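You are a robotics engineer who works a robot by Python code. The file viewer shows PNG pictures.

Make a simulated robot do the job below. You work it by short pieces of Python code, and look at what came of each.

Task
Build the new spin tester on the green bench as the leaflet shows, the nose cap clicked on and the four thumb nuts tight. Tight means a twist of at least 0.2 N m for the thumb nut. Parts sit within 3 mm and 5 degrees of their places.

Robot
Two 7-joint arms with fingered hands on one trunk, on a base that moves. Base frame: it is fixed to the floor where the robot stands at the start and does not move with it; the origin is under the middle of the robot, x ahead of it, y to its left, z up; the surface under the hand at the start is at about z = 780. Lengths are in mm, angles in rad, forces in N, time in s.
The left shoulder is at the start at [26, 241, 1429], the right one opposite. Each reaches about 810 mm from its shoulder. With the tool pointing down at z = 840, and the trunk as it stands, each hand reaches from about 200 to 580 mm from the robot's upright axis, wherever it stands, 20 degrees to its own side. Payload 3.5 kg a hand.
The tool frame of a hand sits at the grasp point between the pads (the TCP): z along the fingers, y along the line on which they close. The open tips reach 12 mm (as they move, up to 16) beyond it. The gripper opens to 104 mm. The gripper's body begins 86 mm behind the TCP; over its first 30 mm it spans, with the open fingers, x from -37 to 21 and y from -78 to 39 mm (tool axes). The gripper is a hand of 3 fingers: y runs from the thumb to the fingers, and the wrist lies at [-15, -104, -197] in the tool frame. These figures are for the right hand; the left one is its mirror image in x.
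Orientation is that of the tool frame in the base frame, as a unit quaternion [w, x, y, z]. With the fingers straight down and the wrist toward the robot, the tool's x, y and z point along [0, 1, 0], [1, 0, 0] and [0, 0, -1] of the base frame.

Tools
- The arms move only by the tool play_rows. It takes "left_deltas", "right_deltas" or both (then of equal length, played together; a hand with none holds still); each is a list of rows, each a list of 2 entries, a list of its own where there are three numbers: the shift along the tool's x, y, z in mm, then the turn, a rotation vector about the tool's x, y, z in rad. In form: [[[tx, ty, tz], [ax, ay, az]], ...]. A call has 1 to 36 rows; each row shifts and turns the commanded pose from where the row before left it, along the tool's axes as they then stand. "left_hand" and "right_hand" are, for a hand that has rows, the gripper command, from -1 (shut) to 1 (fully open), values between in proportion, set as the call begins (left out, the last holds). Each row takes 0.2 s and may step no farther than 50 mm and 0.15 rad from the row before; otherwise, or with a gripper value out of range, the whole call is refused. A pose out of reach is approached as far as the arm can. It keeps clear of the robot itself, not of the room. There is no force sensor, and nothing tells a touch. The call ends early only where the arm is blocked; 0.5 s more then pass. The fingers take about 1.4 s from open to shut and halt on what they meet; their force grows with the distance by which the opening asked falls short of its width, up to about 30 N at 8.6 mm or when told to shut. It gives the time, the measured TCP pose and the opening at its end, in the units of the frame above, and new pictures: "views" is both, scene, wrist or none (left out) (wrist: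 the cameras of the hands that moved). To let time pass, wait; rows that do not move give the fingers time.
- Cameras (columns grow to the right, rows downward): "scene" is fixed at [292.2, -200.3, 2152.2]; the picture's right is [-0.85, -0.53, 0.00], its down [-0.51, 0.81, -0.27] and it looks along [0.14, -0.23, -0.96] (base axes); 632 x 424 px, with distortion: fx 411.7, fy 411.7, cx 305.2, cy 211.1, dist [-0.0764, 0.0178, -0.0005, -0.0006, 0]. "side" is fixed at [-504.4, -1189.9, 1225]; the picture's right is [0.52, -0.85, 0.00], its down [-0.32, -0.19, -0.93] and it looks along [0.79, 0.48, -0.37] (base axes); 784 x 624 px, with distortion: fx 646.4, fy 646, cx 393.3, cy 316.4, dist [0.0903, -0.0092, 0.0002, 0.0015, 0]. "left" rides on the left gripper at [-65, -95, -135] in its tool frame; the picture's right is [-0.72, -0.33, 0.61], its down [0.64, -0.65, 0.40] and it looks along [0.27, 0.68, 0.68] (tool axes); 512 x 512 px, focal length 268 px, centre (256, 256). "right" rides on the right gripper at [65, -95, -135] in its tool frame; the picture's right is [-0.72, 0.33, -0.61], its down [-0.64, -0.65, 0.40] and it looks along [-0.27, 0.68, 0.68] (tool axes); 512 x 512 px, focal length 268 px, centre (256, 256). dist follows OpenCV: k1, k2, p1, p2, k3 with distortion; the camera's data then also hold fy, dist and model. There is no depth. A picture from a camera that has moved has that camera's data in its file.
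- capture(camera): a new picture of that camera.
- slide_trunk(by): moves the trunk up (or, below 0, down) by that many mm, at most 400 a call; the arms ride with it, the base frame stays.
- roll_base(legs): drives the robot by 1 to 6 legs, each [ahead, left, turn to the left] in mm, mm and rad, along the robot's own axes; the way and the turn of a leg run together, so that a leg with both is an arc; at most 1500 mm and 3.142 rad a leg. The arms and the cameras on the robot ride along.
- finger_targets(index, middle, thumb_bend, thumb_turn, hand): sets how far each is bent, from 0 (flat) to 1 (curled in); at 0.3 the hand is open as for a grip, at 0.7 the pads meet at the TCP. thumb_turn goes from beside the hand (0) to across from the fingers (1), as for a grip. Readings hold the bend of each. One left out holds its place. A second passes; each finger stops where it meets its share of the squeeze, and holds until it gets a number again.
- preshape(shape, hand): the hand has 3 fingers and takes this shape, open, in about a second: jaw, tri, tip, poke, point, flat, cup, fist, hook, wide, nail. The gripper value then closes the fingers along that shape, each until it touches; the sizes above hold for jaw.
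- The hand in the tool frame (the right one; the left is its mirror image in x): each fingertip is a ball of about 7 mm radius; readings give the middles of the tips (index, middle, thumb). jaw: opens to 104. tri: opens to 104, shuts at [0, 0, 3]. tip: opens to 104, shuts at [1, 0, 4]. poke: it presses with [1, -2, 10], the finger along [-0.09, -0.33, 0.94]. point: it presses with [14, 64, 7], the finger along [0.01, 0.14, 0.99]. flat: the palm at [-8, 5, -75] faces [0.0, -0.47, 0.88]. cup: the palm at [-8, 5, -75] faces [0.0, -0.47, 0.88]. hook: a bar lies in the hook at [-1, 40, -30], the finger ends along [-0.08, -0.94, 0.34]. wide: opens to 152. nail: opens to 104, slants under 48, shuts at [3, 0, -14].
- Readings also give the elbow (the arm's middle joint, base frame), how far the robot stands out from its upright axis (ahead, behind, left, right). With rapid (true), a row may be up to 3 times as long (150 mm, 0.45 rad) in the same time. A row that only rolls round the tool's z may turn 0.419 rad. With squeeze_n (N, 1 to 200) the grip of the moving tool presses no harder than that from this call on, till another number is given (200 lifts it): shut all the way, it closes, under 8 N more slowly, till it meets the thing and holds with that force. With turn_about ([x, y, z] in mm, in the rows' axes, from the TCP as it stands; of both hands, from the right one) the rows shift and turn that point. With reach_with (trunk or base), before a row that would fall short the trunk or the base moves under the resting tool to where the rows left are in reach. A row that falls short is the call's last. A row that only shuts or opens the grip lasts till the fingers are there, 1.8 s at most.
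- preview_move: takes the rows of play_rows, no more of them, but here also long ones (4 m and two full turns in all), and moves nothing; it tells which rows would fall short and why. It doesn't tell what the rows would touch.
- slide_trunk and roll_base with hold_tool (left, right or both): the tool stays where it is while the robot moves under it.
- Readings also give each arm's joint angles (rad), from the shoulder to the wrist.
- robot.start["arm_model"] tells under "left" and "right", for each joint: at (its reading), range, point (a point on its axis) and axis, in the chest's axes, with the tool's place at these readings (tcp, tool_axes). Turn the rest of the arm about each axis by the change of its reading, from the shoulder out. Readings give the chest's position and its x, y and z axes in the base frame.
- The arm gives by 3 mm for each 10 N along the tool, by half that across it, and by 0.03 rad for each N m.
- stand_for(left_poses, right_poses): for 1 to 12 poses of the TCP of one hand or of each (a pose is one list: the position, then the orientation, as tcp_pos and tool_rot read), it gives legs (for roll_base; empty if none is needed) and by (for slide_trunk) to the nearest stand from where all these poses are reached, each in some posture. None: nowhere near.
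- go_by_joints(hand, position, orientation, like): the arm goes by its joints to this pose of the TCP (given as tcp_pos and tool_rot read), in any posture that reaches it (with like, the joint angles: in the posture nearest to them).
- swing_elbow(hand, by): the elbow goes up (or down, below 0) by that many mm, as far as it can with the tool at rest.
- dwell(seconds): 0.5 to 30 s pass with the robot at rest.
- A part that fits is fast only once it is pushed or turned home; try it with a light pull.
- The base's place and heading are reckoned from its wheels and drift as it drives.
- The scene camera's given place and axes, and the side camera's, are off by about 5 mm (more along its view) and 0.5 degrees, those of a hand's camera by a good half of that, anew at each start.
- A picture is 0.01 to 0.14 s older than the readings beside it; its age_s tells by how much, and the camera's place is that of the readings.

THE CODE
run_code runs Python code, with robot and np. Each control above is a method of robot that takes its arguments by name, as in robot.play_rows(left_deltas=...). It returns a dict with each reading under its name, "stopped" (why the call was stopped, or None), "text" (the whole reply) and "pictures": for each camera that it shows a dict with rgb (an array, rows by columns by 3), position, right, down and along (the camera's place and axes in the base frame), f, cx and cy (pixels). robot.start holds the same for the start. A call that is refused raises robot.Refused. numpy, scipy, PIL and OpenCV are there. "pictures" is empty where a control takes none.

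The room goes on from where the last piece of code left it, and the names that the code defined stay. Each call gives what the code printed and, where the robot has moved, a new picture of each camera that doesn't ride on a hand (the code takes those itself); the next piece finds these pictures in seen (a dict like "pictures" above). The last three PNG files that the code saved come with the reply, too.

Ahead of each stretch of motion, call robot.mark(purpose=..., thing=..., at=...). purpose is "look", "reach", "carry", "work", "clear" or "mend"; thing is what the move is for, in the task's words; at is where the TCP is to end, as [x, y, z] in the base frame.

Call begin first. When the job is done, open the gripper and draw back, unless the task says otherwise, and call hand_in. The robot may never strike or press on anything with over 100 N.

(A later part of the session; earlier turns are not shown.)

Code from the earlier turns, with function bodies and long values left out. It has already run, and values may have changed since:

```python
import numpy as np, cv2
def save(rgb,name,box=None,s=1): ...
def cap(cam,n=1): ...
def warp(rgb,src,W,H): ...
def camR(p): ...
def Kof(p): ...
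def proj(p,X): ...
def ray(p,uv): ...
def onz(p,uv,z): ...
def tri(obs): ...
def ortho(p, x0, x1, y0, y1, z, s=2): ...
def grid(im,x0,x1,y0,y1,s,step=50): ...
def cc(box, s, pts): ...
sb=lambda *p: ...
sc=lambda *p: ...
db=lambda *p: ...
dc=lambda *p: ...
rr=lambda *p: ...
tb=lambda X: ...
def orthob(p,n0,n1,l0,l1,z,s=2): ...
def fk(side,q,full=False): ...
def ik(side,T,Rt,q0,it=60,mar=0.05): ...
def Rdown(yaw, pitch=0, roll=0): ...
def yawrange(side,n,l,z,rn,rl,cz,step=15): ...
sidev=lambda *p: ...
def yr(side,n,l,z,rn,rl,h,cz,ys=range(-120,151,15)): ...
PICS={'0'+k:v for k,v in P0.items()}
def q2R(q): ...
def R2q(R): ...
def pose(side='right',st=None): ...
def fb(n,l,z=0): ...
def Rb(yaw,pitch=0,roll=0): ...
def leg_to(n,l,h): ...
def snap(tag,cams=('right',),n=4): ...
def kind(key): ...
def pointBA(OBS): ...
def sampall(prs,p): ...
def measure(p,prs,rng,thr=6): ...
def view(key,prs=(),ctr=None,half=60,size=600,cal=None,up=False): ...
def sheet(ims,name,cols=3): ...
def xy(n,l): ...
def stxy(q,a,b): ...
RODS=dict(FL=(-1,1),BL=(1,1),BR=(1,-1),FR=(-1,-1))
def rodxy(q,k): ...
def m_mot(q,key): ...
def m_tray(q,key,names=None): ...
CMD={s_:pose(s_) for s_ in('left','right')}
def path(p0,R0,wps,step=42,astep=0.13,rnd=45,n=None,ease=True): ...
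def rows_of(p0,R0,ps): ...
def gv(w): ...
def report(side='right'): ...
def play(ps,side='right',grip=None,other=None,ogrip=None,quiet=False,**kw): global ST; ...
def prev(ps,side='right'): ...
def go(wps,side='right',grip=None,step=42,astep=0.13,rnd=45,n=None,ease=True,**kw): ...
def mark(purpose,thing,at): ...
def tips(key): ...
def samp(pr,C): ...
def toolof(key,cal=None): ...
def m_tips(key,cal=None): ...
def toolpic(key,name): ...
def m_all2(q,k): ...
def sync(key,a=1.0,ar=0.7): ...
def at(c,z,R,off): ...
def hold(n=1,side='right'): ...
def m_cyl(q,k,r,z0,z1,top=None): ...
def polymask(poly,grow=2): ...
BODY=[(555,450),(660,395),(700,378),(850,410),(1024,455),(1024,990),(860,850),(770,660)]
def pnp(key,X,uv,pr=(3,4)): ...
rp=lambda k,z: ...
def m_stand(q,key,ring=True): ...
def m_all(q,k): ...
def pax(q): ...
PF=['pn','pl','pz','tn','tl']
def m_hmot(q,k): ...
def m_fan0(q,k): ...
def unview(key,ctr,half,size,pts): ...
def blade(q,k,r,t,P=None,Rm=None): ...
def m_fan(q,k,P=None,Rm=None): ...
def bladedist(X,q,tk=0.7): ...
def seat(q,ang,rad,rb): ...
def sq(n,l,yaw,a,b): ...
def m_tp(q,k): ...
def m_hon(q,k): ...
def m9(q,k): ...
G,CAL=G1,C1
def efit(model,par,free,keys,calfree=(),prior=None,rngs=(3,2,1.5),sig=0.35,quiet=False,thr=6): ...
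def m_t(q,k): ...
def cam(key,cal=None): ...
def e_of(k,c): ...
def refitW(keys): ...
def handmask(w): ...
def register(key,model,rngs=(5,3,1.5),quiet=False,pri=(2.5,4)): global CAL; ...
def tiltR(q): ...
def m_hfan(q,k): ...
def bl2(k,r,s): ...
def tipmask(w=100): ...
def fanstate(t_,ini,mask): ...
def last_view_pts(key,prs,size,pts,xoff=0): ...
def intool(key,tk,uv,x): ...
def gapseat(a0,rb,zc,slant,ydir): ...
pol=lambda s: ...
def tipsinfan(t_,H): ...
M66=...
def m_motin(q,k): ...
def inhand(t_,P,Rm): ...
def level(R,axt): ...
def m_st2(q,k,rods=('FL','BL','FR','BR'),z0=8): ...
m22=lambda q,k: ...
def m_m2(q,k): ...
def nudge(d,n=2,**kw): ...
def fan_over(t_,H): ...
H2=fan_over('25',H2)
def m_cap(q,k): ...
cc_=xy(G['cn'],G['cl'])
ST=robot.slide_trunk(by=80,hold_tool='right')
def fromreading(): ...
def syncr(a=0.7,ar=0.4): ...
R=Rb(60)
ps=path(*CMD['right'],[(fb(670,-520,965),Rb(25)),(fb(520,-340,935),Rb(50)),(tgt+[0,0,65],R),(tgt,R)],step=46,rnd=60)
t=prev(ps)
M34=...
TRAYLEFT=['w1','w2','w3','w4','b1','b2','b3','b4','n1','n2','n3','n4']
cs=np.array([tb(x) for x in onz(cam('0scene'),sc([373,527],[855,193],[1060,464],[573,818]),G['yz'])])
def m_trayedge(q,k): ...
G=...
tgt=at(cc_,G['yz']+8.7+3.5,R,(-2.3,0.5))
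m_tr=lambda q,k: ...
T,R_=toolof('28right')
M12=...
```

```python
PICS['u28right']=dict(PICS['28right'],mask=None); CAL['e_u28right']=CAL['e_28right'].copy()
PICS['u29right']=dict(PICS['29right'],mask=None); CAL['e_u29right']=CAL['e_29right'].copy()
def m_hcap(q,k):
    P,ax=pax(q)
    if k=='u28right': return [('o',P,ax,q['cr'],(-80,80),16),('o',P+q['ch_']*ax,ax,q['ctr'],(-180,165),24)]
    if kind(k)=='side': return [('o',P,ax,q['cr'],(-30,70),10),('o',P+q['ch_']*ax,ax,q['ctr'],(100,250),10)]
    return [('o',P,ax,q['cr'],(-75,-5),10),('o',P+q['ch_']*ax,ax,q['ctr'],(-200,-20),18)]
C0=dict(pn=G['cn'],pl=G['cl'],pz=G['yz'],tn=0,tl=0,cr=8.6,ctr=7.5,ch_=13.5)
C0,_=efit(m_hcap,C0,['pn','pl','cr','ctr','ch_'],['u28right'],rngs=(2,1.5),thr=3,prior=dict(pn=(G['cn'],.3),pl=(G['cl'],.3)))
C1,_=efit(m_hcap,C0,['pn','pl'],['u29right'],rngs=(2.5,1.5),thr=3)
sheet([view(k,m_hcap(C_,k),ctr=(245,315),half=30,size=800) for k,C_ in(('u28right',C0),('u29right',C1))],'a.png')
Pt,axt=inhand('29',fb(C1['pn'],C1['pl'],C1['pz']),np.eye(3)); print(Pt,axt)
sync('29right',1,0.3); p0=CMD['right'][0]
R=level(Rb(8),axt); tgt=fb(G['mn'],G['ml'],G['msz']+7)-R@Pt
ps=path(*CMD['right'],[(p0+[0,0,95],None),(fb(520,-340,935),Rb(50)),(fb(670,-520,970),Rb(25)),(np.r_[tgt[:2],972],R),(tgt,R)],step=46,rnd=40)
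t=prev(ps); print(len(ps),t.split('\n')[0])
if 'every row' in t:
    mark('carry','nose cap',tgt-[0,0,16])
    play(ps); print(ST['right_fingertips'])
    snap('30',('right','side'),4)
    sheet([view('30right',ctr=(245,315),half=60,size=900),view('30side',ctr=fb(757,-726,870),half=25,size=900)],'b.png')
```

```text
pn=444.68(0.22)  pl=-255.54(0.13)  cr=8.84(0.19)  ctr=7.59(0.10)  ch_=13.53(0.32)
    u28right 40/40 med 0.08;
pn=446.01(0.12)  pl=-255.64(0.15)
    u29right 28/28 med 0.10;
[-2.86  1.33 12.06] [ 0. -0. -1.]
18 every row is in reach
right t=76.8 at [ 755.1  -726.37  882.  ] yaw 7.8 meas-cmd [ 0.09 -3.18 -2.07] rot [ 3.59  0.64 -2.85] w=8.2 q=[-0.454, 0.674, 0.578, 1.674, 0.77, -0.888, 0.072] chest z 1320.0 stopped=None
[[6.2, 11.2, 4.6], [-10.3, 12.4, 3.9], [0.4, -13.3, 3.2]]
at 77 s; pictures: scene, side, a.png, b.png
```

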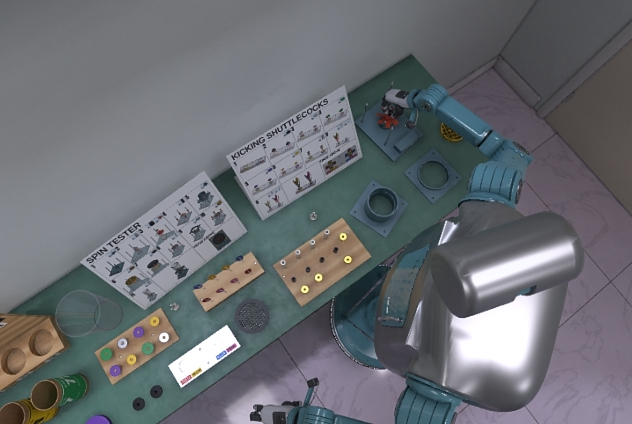

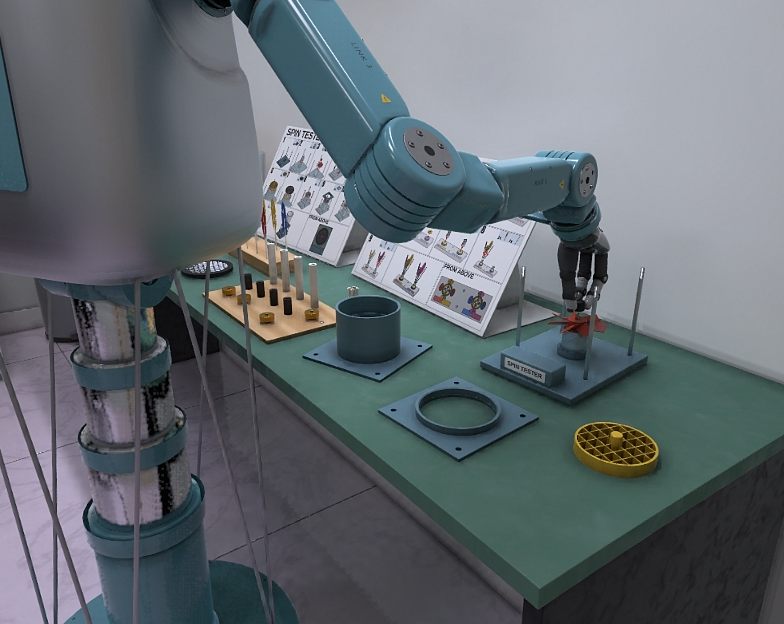

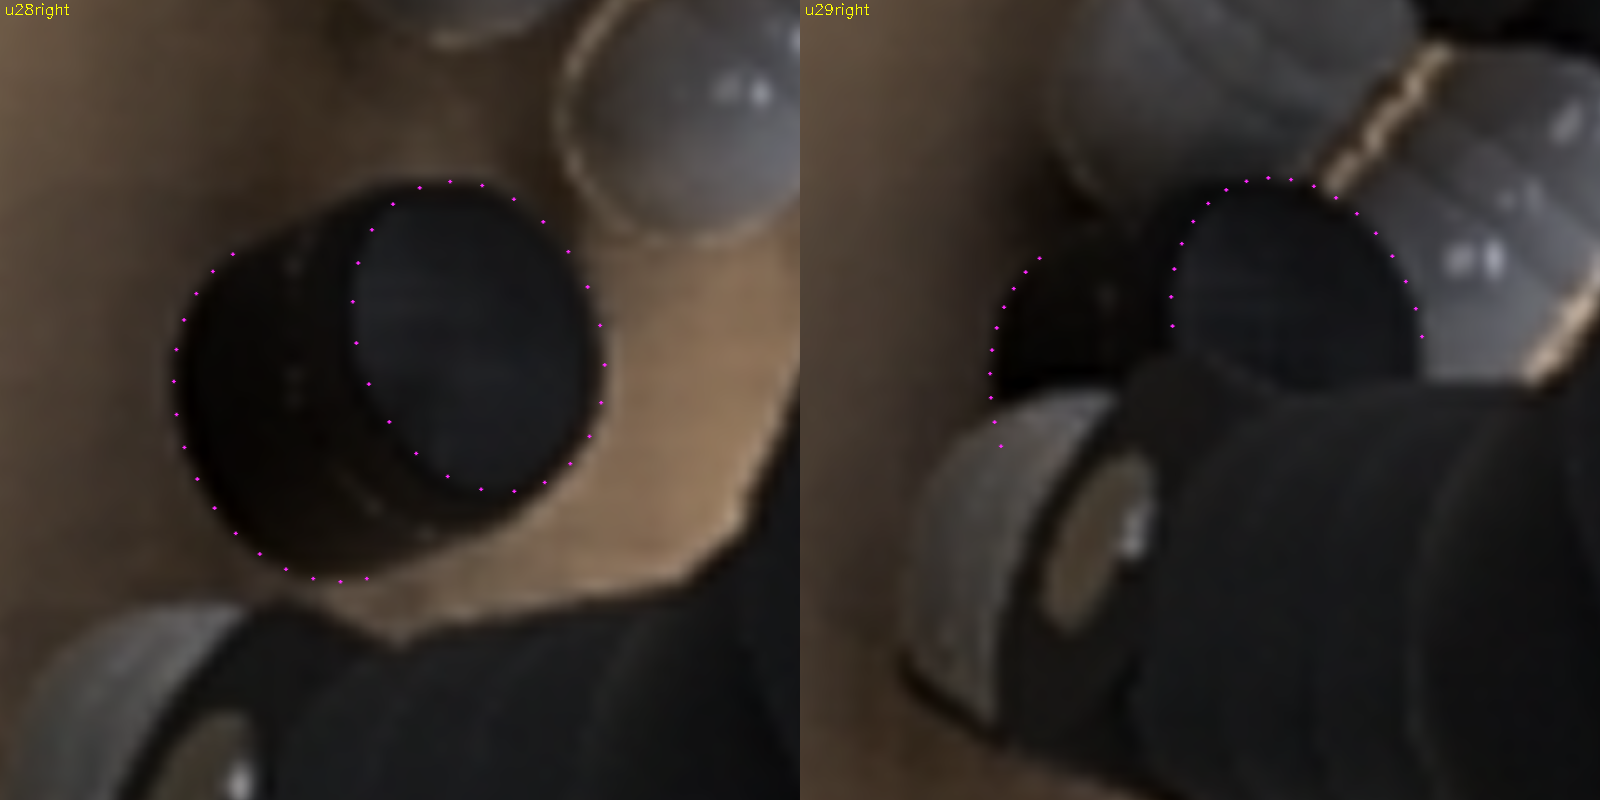

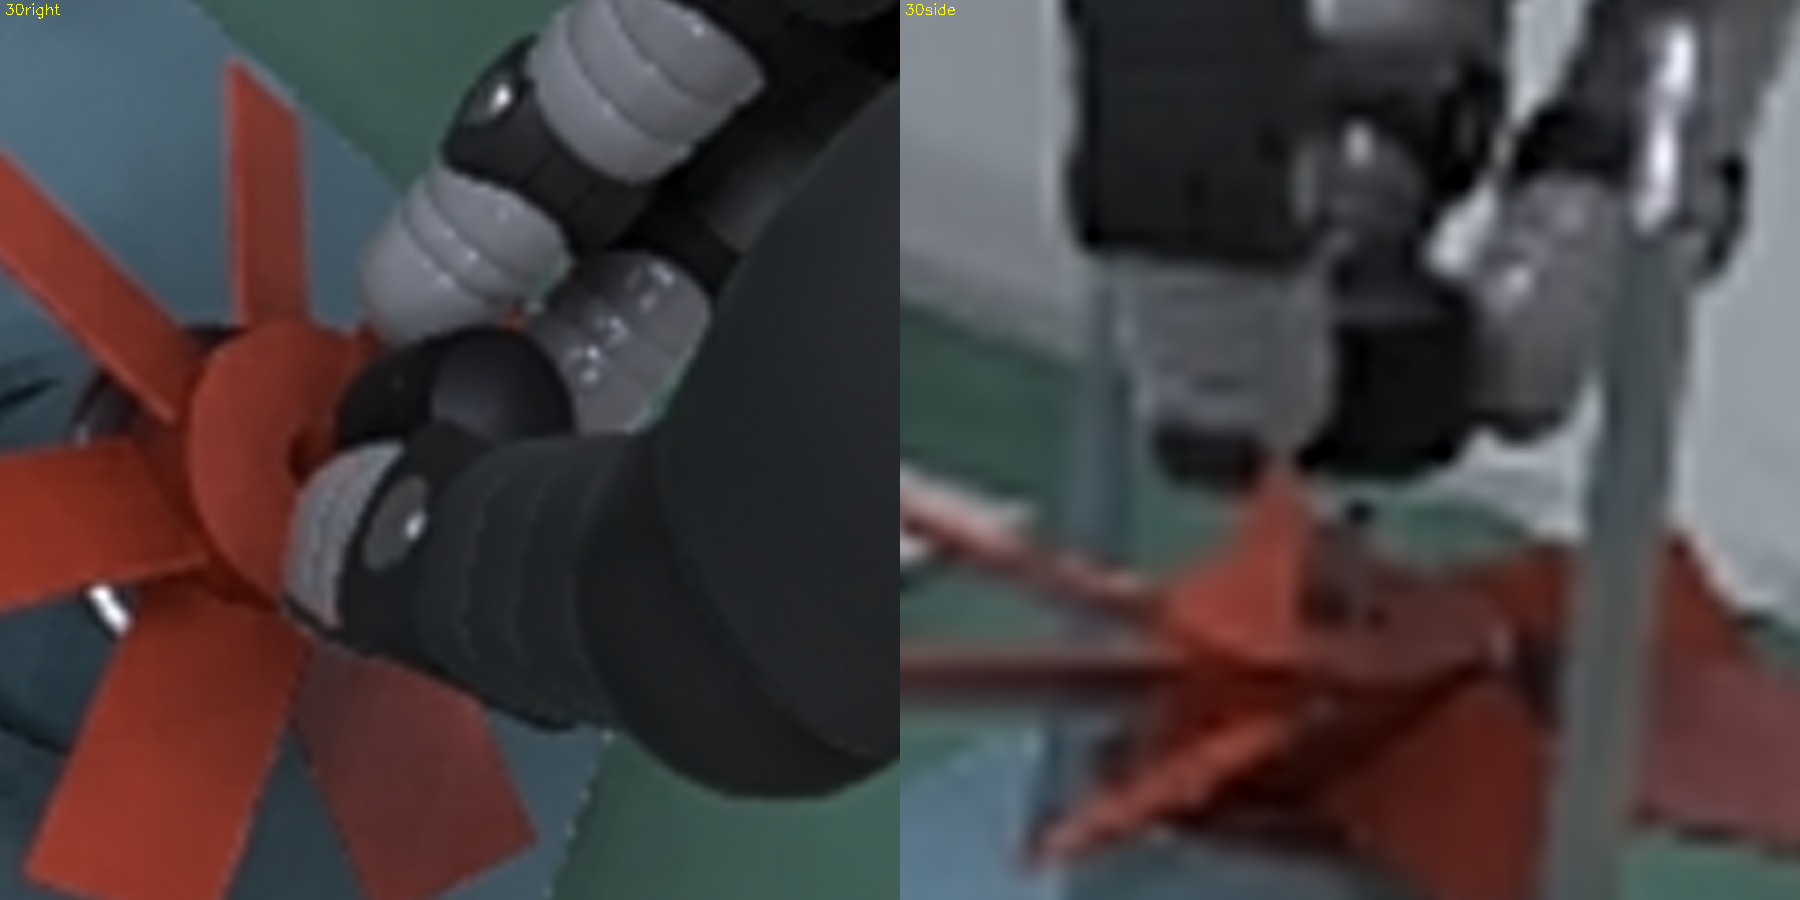

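```python
PICS['26right']['mask']=M66; PICS['30right']['mask']=M12
m26=lambda q,k: m_st2(q,k)
register('26right',m26); register('30right',lambda q,k: m_st2(q,k,('FL','BL','FR')))
def m_f26(q,k):
    o=m_hfan(q,k)[:-1]
    if k=='26right': o+=[('c',*xy(q['mn'],q['ml']),q['msz']-0.3,2.7,'all',12)]
    if k=='26side': o+=[('s',*xy(q['mn'],q['ml']),2.9,857.5,863)]
    return o
H2,_=efit(m_f26,dict(H2,mn=G['mn'],ml=G['ml'],msz=865,ph=40),['fn','fl','fz','tn','tl','ph','mn','ml'],['26right','26side','30right'],rngs=(4,2,1.5),prior=dict(tn=(0,100),tl=(0,100)))
def unmasked(t_):
    PICS['u'+t_+'right']=dict(PICS[t_+'right'],mask=None); CAL['e_u'+t_+'right']=CAL['e_'+t_+'right'].copy(); return 'u'+t_+'right'
def predict(t_,Pt,axt):
    T,R_=toolof(t_+'right'); v=tb(T+R_@Pt); a=tb(R_@axt); print('from hand',v,a*1000)
    return dict(pn=v[0],pl=v[1],pz=v[2],tn=a[0]*1000,tl=a[1]*1000)
C2=dict(C1,**predict('30',Pt,axt))
def m_hcap(q,k):
    P,ax=pax(q)
    if kind(k)=='side': return [('o',P,ax,q['cr'],(-30,70),10),('a',P+2*ax,P+8*ax,q['cr'],(1,))]
    return [('o',P,ax,q['cr'],(-75,-15),10),('o',P+q['ch_']*ax,ax,q['ctr'],(-200,-20),18)]
C2,_=efit(m_hcap,C2,PF,[unmasked('30'),'30side'],rngs=(2,1.5),thr=3,prior=dict(tn=(0,40),tl=(0,40),pz=(C2['pz'],0.7)))
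sheet([view('u30right',m_hcap(C2,'u30right'),ctr=(245,315),half=30,size=600),view('30side',m_hcap(C2,'30side'),ctr=fb(757,-726,870),half=15,size=600),view('26right',m_f26(H2,'26right'),ctr=fb(757,-726,860),half=25)],'a.png')
```

```text
26right 132/164 med 0.12;
e [-0.06  0.88 -0.33  1.19 -0.13 -0.56] tcp [ 753.74 -720.1   961.04]

    30right 117/132 med 0.12;
e [-1.08  1.29  0.04  0.4  -0.37  0.48] tcp [ 752.59 -725.38  884.32]
fn=756.91(0.06)  fl=-725.93(0.04)  fz=855.50(0.09)  tn=-3.02(2.28)  tl=2.99(2.88)  ph=39.88(0.08)  mn=756.89(0.22)  ml=-725.80(0.20)
    26right 250/288 med 0.13;    26side 273/296 med 0.22;    30right 177/276 med 0.14;
from hand [ 754.25 -728.    872.24] [   1.84   -0.2  1000.  ]
pn=754.60(0.31)  pl=-728.20(0.19)  pz=871.99(0.26)  tn=-5.32(29.25)  tl=12.08(18.39)
    u30right 28/28 med 0.10;    30side 20/20 med 0.10;
at 77 s; pictures: a.png
```

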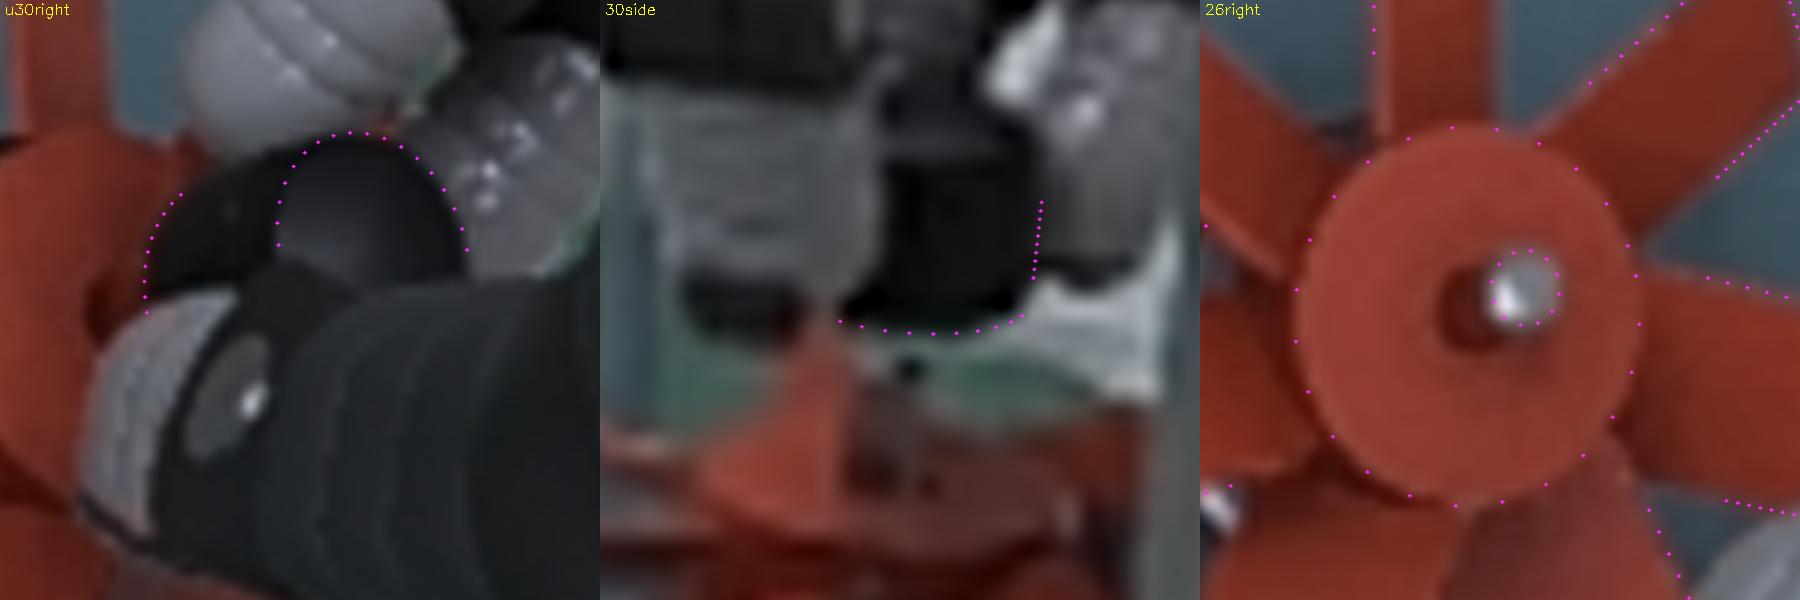

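```python
G.update(mn=756.9,ml=-725.85)
sync('30right',1,0.3)
nudge(fb(G['mn']-754.5,G['ml']+728.15,-4.5),2)
def cap_over(t_):
    snap(t_,('right','side'),3); PICS[t_+'right']['mask']=M12
    register(t_+'right',lambda q,k: m_st2(q,k,('FL','BL','FR')))
    C=dict(C1,**predict(t_,Pt,axt))
    C,_=efit(m_hcap,C,PF,[unmasked(t_),t_+'side'],rngs=(3,2,1.5),thr=3,prior=dict(tn=(0,40),tl=(0,40),pz=(C['pz'],1.5)))
    sheet([view('u'+t_+'right',m_hcap(C,'right'),ctr=(245,315),half=45,size=800),view(t_+'side',m_hcap(C,'side'),ctr=fb(757,-726,865),half=20,size=800)],'a.png')
    return C
C2=cap_over('31')
```

```text
right t=77.6 at [ 757.09 -721.53  878.8 ] yaw 7.8 meas-cmd [ 2.1   1.56 -1.02] rot [ 3.53  0.09 -2.84] w=8.2 q=[-0.436, 0.672, 0.562, 1.663, 0.757, -0.885, 0.075] chest z 1320.0 stopped=None

    31right 116/132 med 0.09;
e [-0.03  0.79  0.96  0.19  0.66 -0.44] tcp [ 754.99 -722.46  881.47]
from hand [ 756.66 -725.08  869.39] [   0.82    0.31 1000.  ]
pn=756.61(0.32)  pl=-725.15(0.19)  pz=869.60(0.28)  tn=-1.89(29.62)  tl=13.63(18.62)
    u31right 28/28 med 0.11;    31side 20/20 med 0.08;
at 78 s; pictures: scene, side, a.png
```

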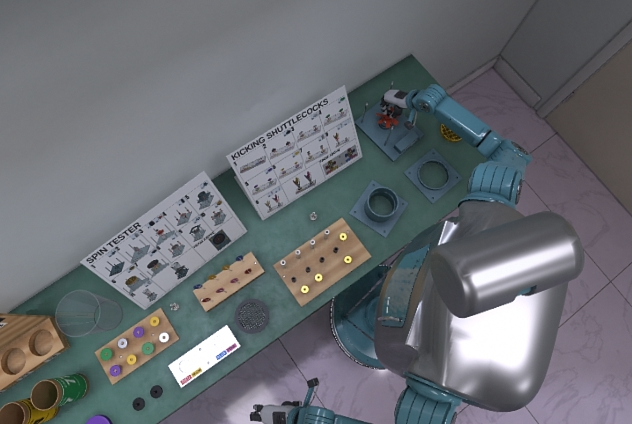

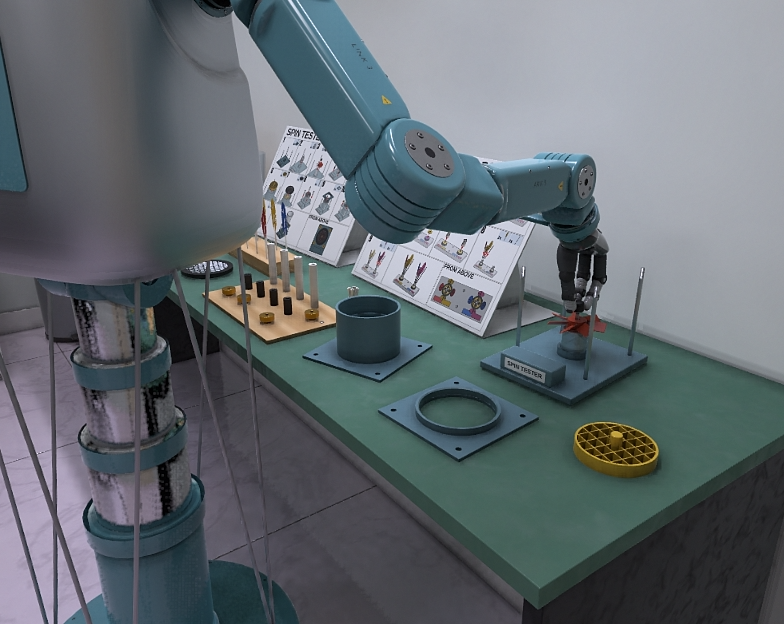

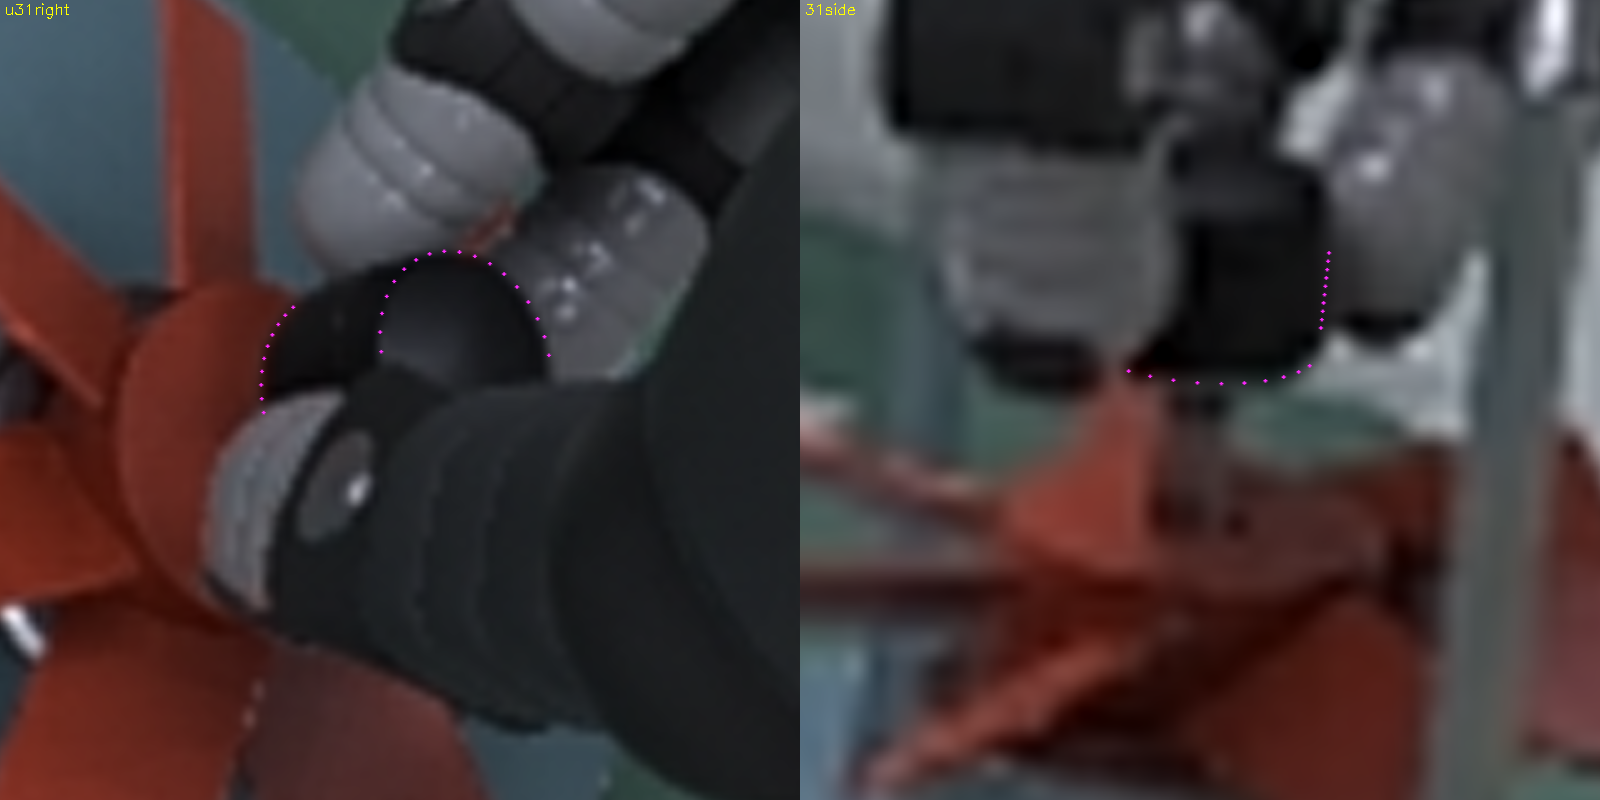

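```python
p0,R0=CMD['right']
play([(p0+fb(0,-0.9,-z),R0) for z in(2.5,5,7,9)])
C2=cap_over('32')
```

```text
right t=78.7 at [ 756.26 -722.41  868.1 ] yaw 8.1 meas-cmd [ 1.28  1.57 -2.72] rot [ 2.55 -1.65  1.19] w=8.1 q=[-0.424, 0.663, 0.541, 1.63, 0.756, -0.857, 0.061] chest z 1320.0 stopped=None

    32right 113/132 med 0.12;
e [-1.17  1.73 -0.29  1.26 -0.38 -1.55] tcp [ 754.93 -722.66  870.62]
from hand [ 756.6  -725.28  858.54] [   1.2     0.64 1000.  ]
pn=756.53(0.35)  pl=-725.30(0.21)  pz=858.83(0.29)  tn=2.80(30.83)  tl=8.59(19.30)
    u32right 28/28 med 0.13;    32side 20/20 med 0.21;
at 79 s; pictures: scene, side, a.png
```

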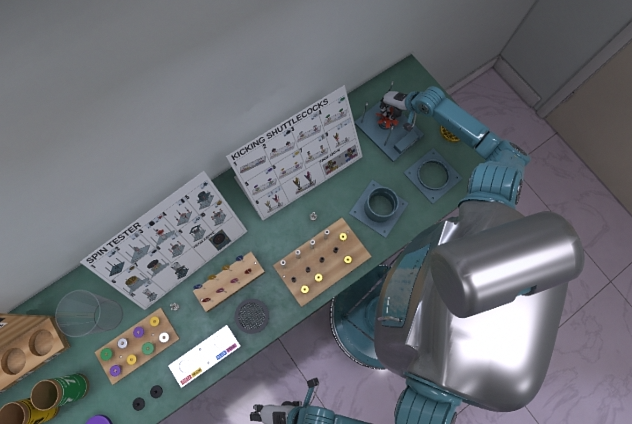

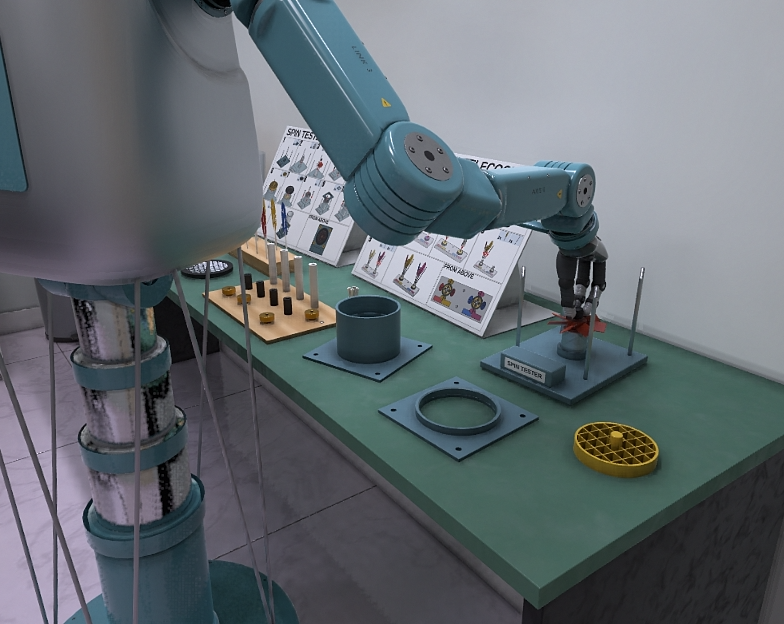

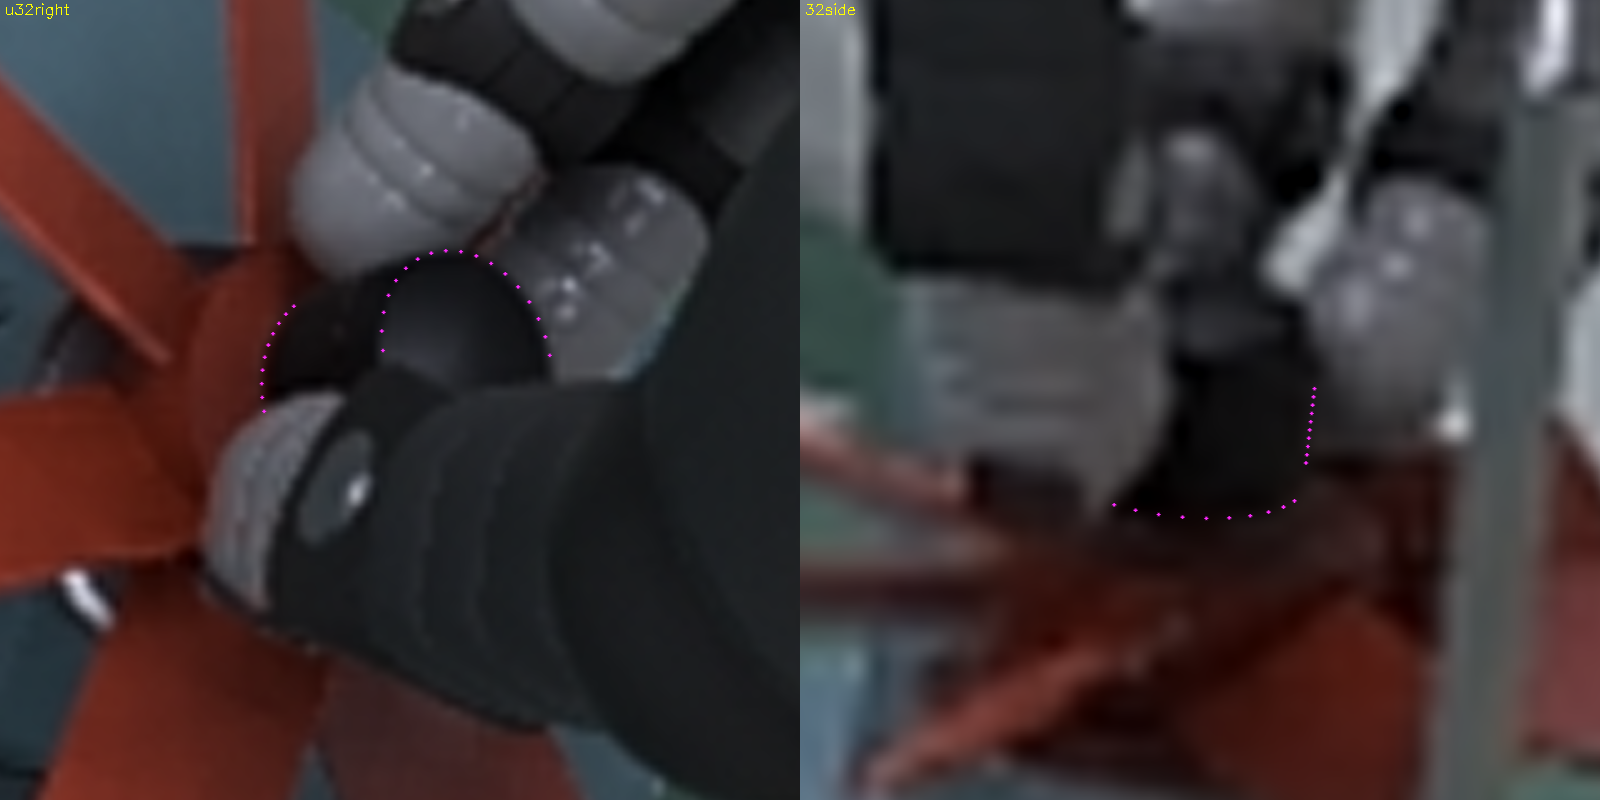

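```python
sync('32right',1,0)
p0,R0=CMD['right']
mark('work','nose cap',p0+[0,0,-3.5])
play([(p0+fb(0.2,-0.3,-z),R0) for z in(0,1,2.5,4,5.5,7,8)],grip=-1,squeeze_n=20); print(ST['right_fingertips'])
C2=cap_over('33')
```

```text
right t=80.5 at [ 758.28 -721.79  863.5 ] yaw 8.1 meas-cmd [3.15 1.17 0.88] rot [ 0.57 -5.13  1.19] w=8.8 q=[-0.417, 0.66, 0.532, 1.616, 0.752, -0.84, 0.052] chest z 1318.7 stopped=None
[[5.6, 8.1, 3.3], [-10.4, 12.2, 3.5], [2.2, -8.9, 2.2]]

    33right 112/132 med 0.12;
e [-0.2   0.58  0.31  1.14  0.29 -1.38] tcp [ 755.71 -722.4   866.52]
from hand [ 757.46 -725.02  854.45] [ -4.91   0.97 999.99]
pn=758.18(0.43)  pl=-726.44(0.27)  pz=854.29(0.40)  tn=-5.97(35.27)  tl=19.02(23.08)
    u33right 24/28 med 0.35;    33side 20/20 med 0.42;
at 81 s; pictures: scene, side, a.png
```

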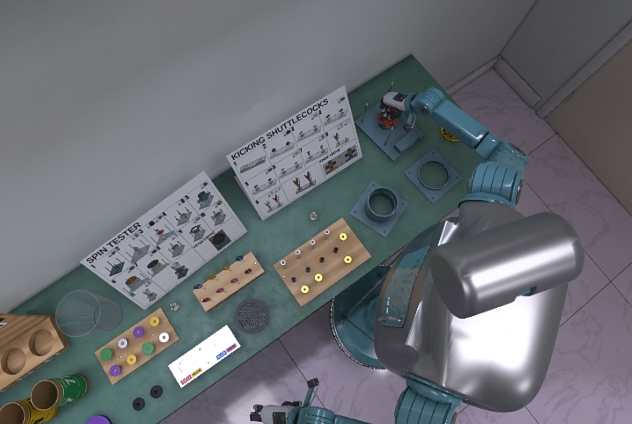

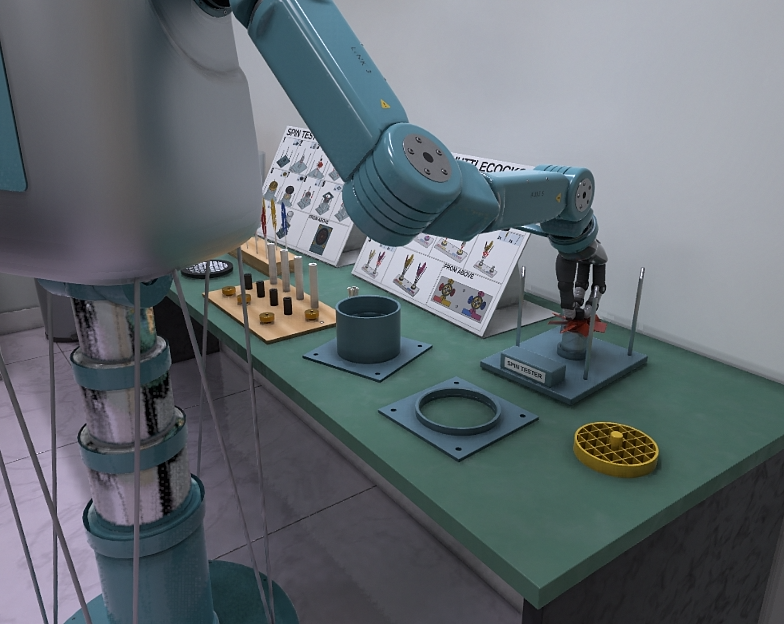

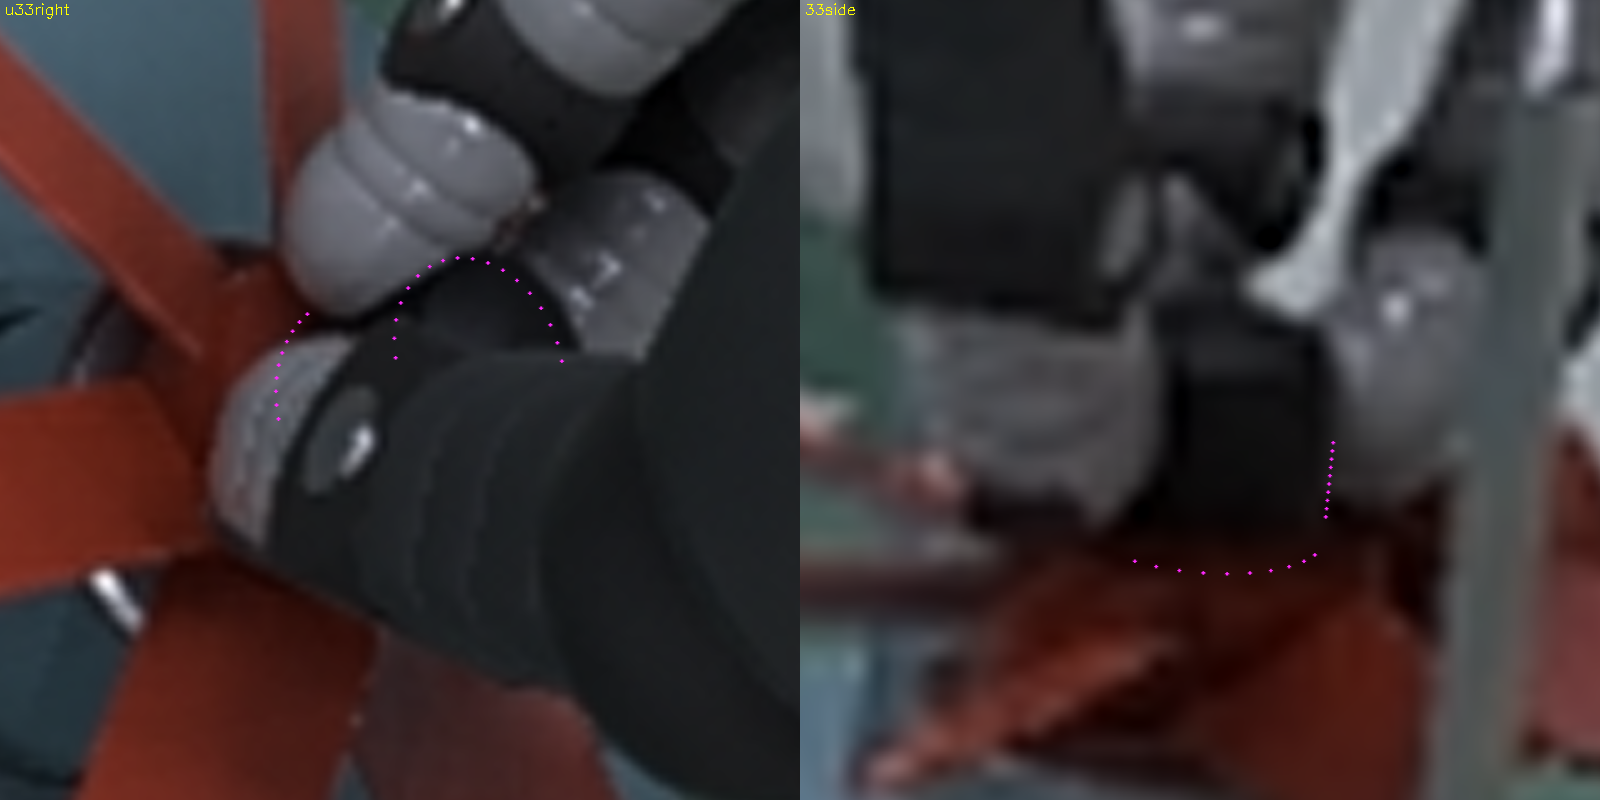

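```python
p0,R0=CMD['right']
mark('work','nose cap',p0+[0,0,9])
play([(p0+fb(-0.3,0,z),R0) for z in(3,6,8,10)],grip=-1,squeeze_n=6); print(ST['right_fingertips'])
snap('34',('right','side'),4); PICS['34right']['mask']=M12
register('34right',lambda q,k: m_st2(q,k,('FL','BL','FR')))
H3,_=efit(m_hfan,H2,['fn','fl','fz','tn','tl','ph'],['34right','34side'],rngs=(5,3,2,1.5),prior=dict(tn=(0,100),tl=(0,100)))
sheet([view(k,ctr=fb(757,-726,850),half=30,size=600) for k in('32side','33side','34side')]+[view(k,ctr=(245,315),half=45,size=600) for k in('32right','33right','34right')],'a.png')
```

```text
right t=81.8 at [ 757.57 -722.95  869.1 ] yaw 7.9 meas-cmd [ 2.75  0.01 -3.52] rot [ 2.55 -1.64 -1.62] w=9.1 q=[-0.426, 0.665, 0.545, 1.637, 0.756, -0.862, 0.065] chest z 1320.2 stopped=None
[[6.4, 9.1, 4.7], [-10.8, 11.8, 4.1], [-0.5, -11.1, 2.0]]

    34right 113/132 med 0.11;
e [-0.68  1.19  0.3   0.61  0.11 -0.37] tcp [ 755.14 -722.57  872.53]
fn=756.49(0.08)  fl=-727.40(0.06)  fz=855.87(0.10)  tn=-17.15(2.93)  tl=-27.31(3.45)  ph=40.46(0.13)
    34right 166/286 med 0.21;    34side 249/286 med 0.43;
at 82 s; pictures: scene, side, a.png
```

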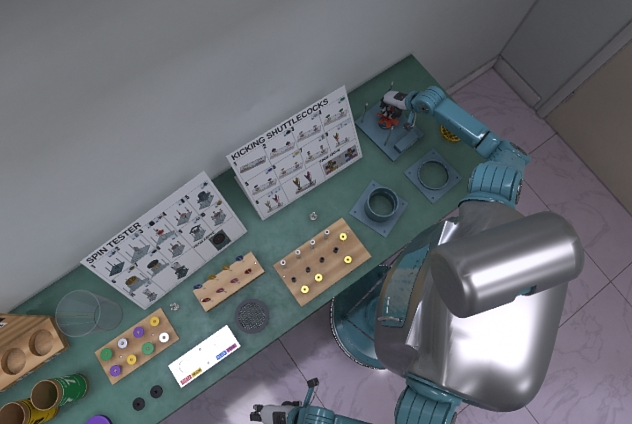

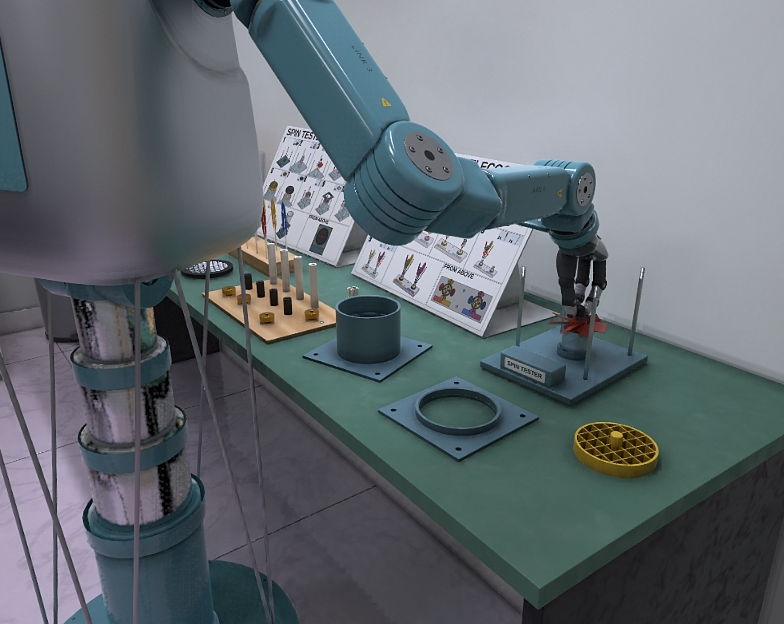

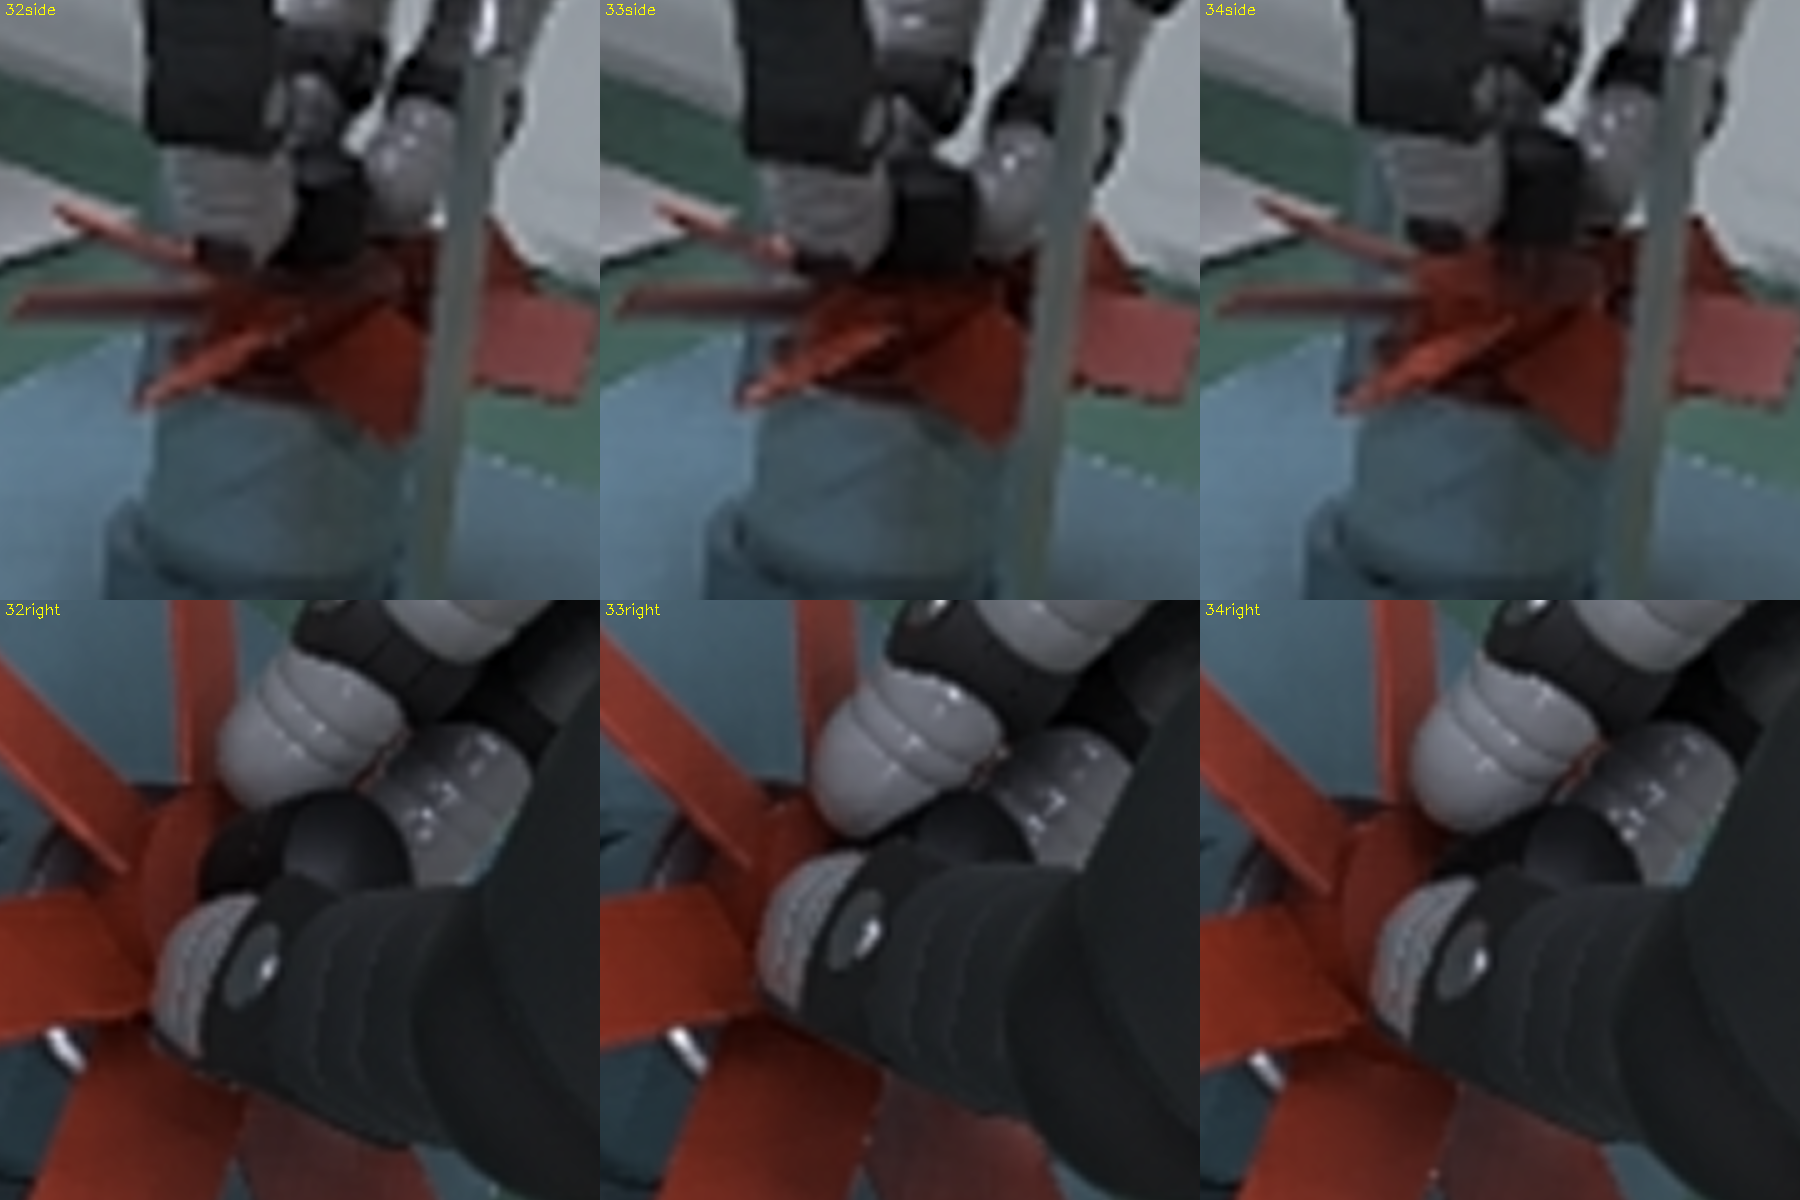

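```python
sync('34right',1,0)
p0,R0=CMD['right']
play([(p0+fb(0.3,1.0,-z),R0) for z in(2,3.5)],quiet=True)
play(hold(1),grip=gv(26),quiet=True)
Rp=Rb(8); top=at(xy(G['mn'],G['ml']),888,Rp,(-2,1))
play([(CMD['right'][0]+[0,0,10],R0),(top,Rp)],quiet=True)
snap('35',('right','side'),3)
play(hold(1),grip=-1,squeeze_n=20); print(ST['right_fingertips'])
snap('36',('right','side'),3); PICS['36right']['mask']=M12
register('36right',lambda q,k: m_st2(q,k,('FL','BL','FR')))
T,R_=toolof('36right'); print('shaft in tool',R_.T@(fb(G['mn'],G['ml'],872)-T))
sheet([view(k,ctr=fb(757,-726,865),half=25,size=600) for k in('35side','36side')]+[view('35right',ctr=(245,315),half=45,size=600)],'a.png')
```

```text
right t=86.4 at [ 758.32 -725.24  886.2 ] yaw 7.9 meas-cmd [ 2.68 -1.23 -1.8 ] rot [ 6.45  3.24 -1.62] w=0.1 q=[-0.445, 0.684, 0.576, 1.676, 0.77, -0.902, 0.08] chest z 1320.2 stopped=None
[[6.1, 6.2, 4.6], [-10.7, 3.2, 4.2], [0.0, -5.2, 3.5]]

    36right 111/132 med 0.11;
e [-0.02  0.26  0.55  1.92 -0.04 -0.04] tcp [ 756.53 -723.99  889.24]
shaft in tool [-1.95  0.16 17.23]
at 86 s; pictures: scene, side, a.png
```

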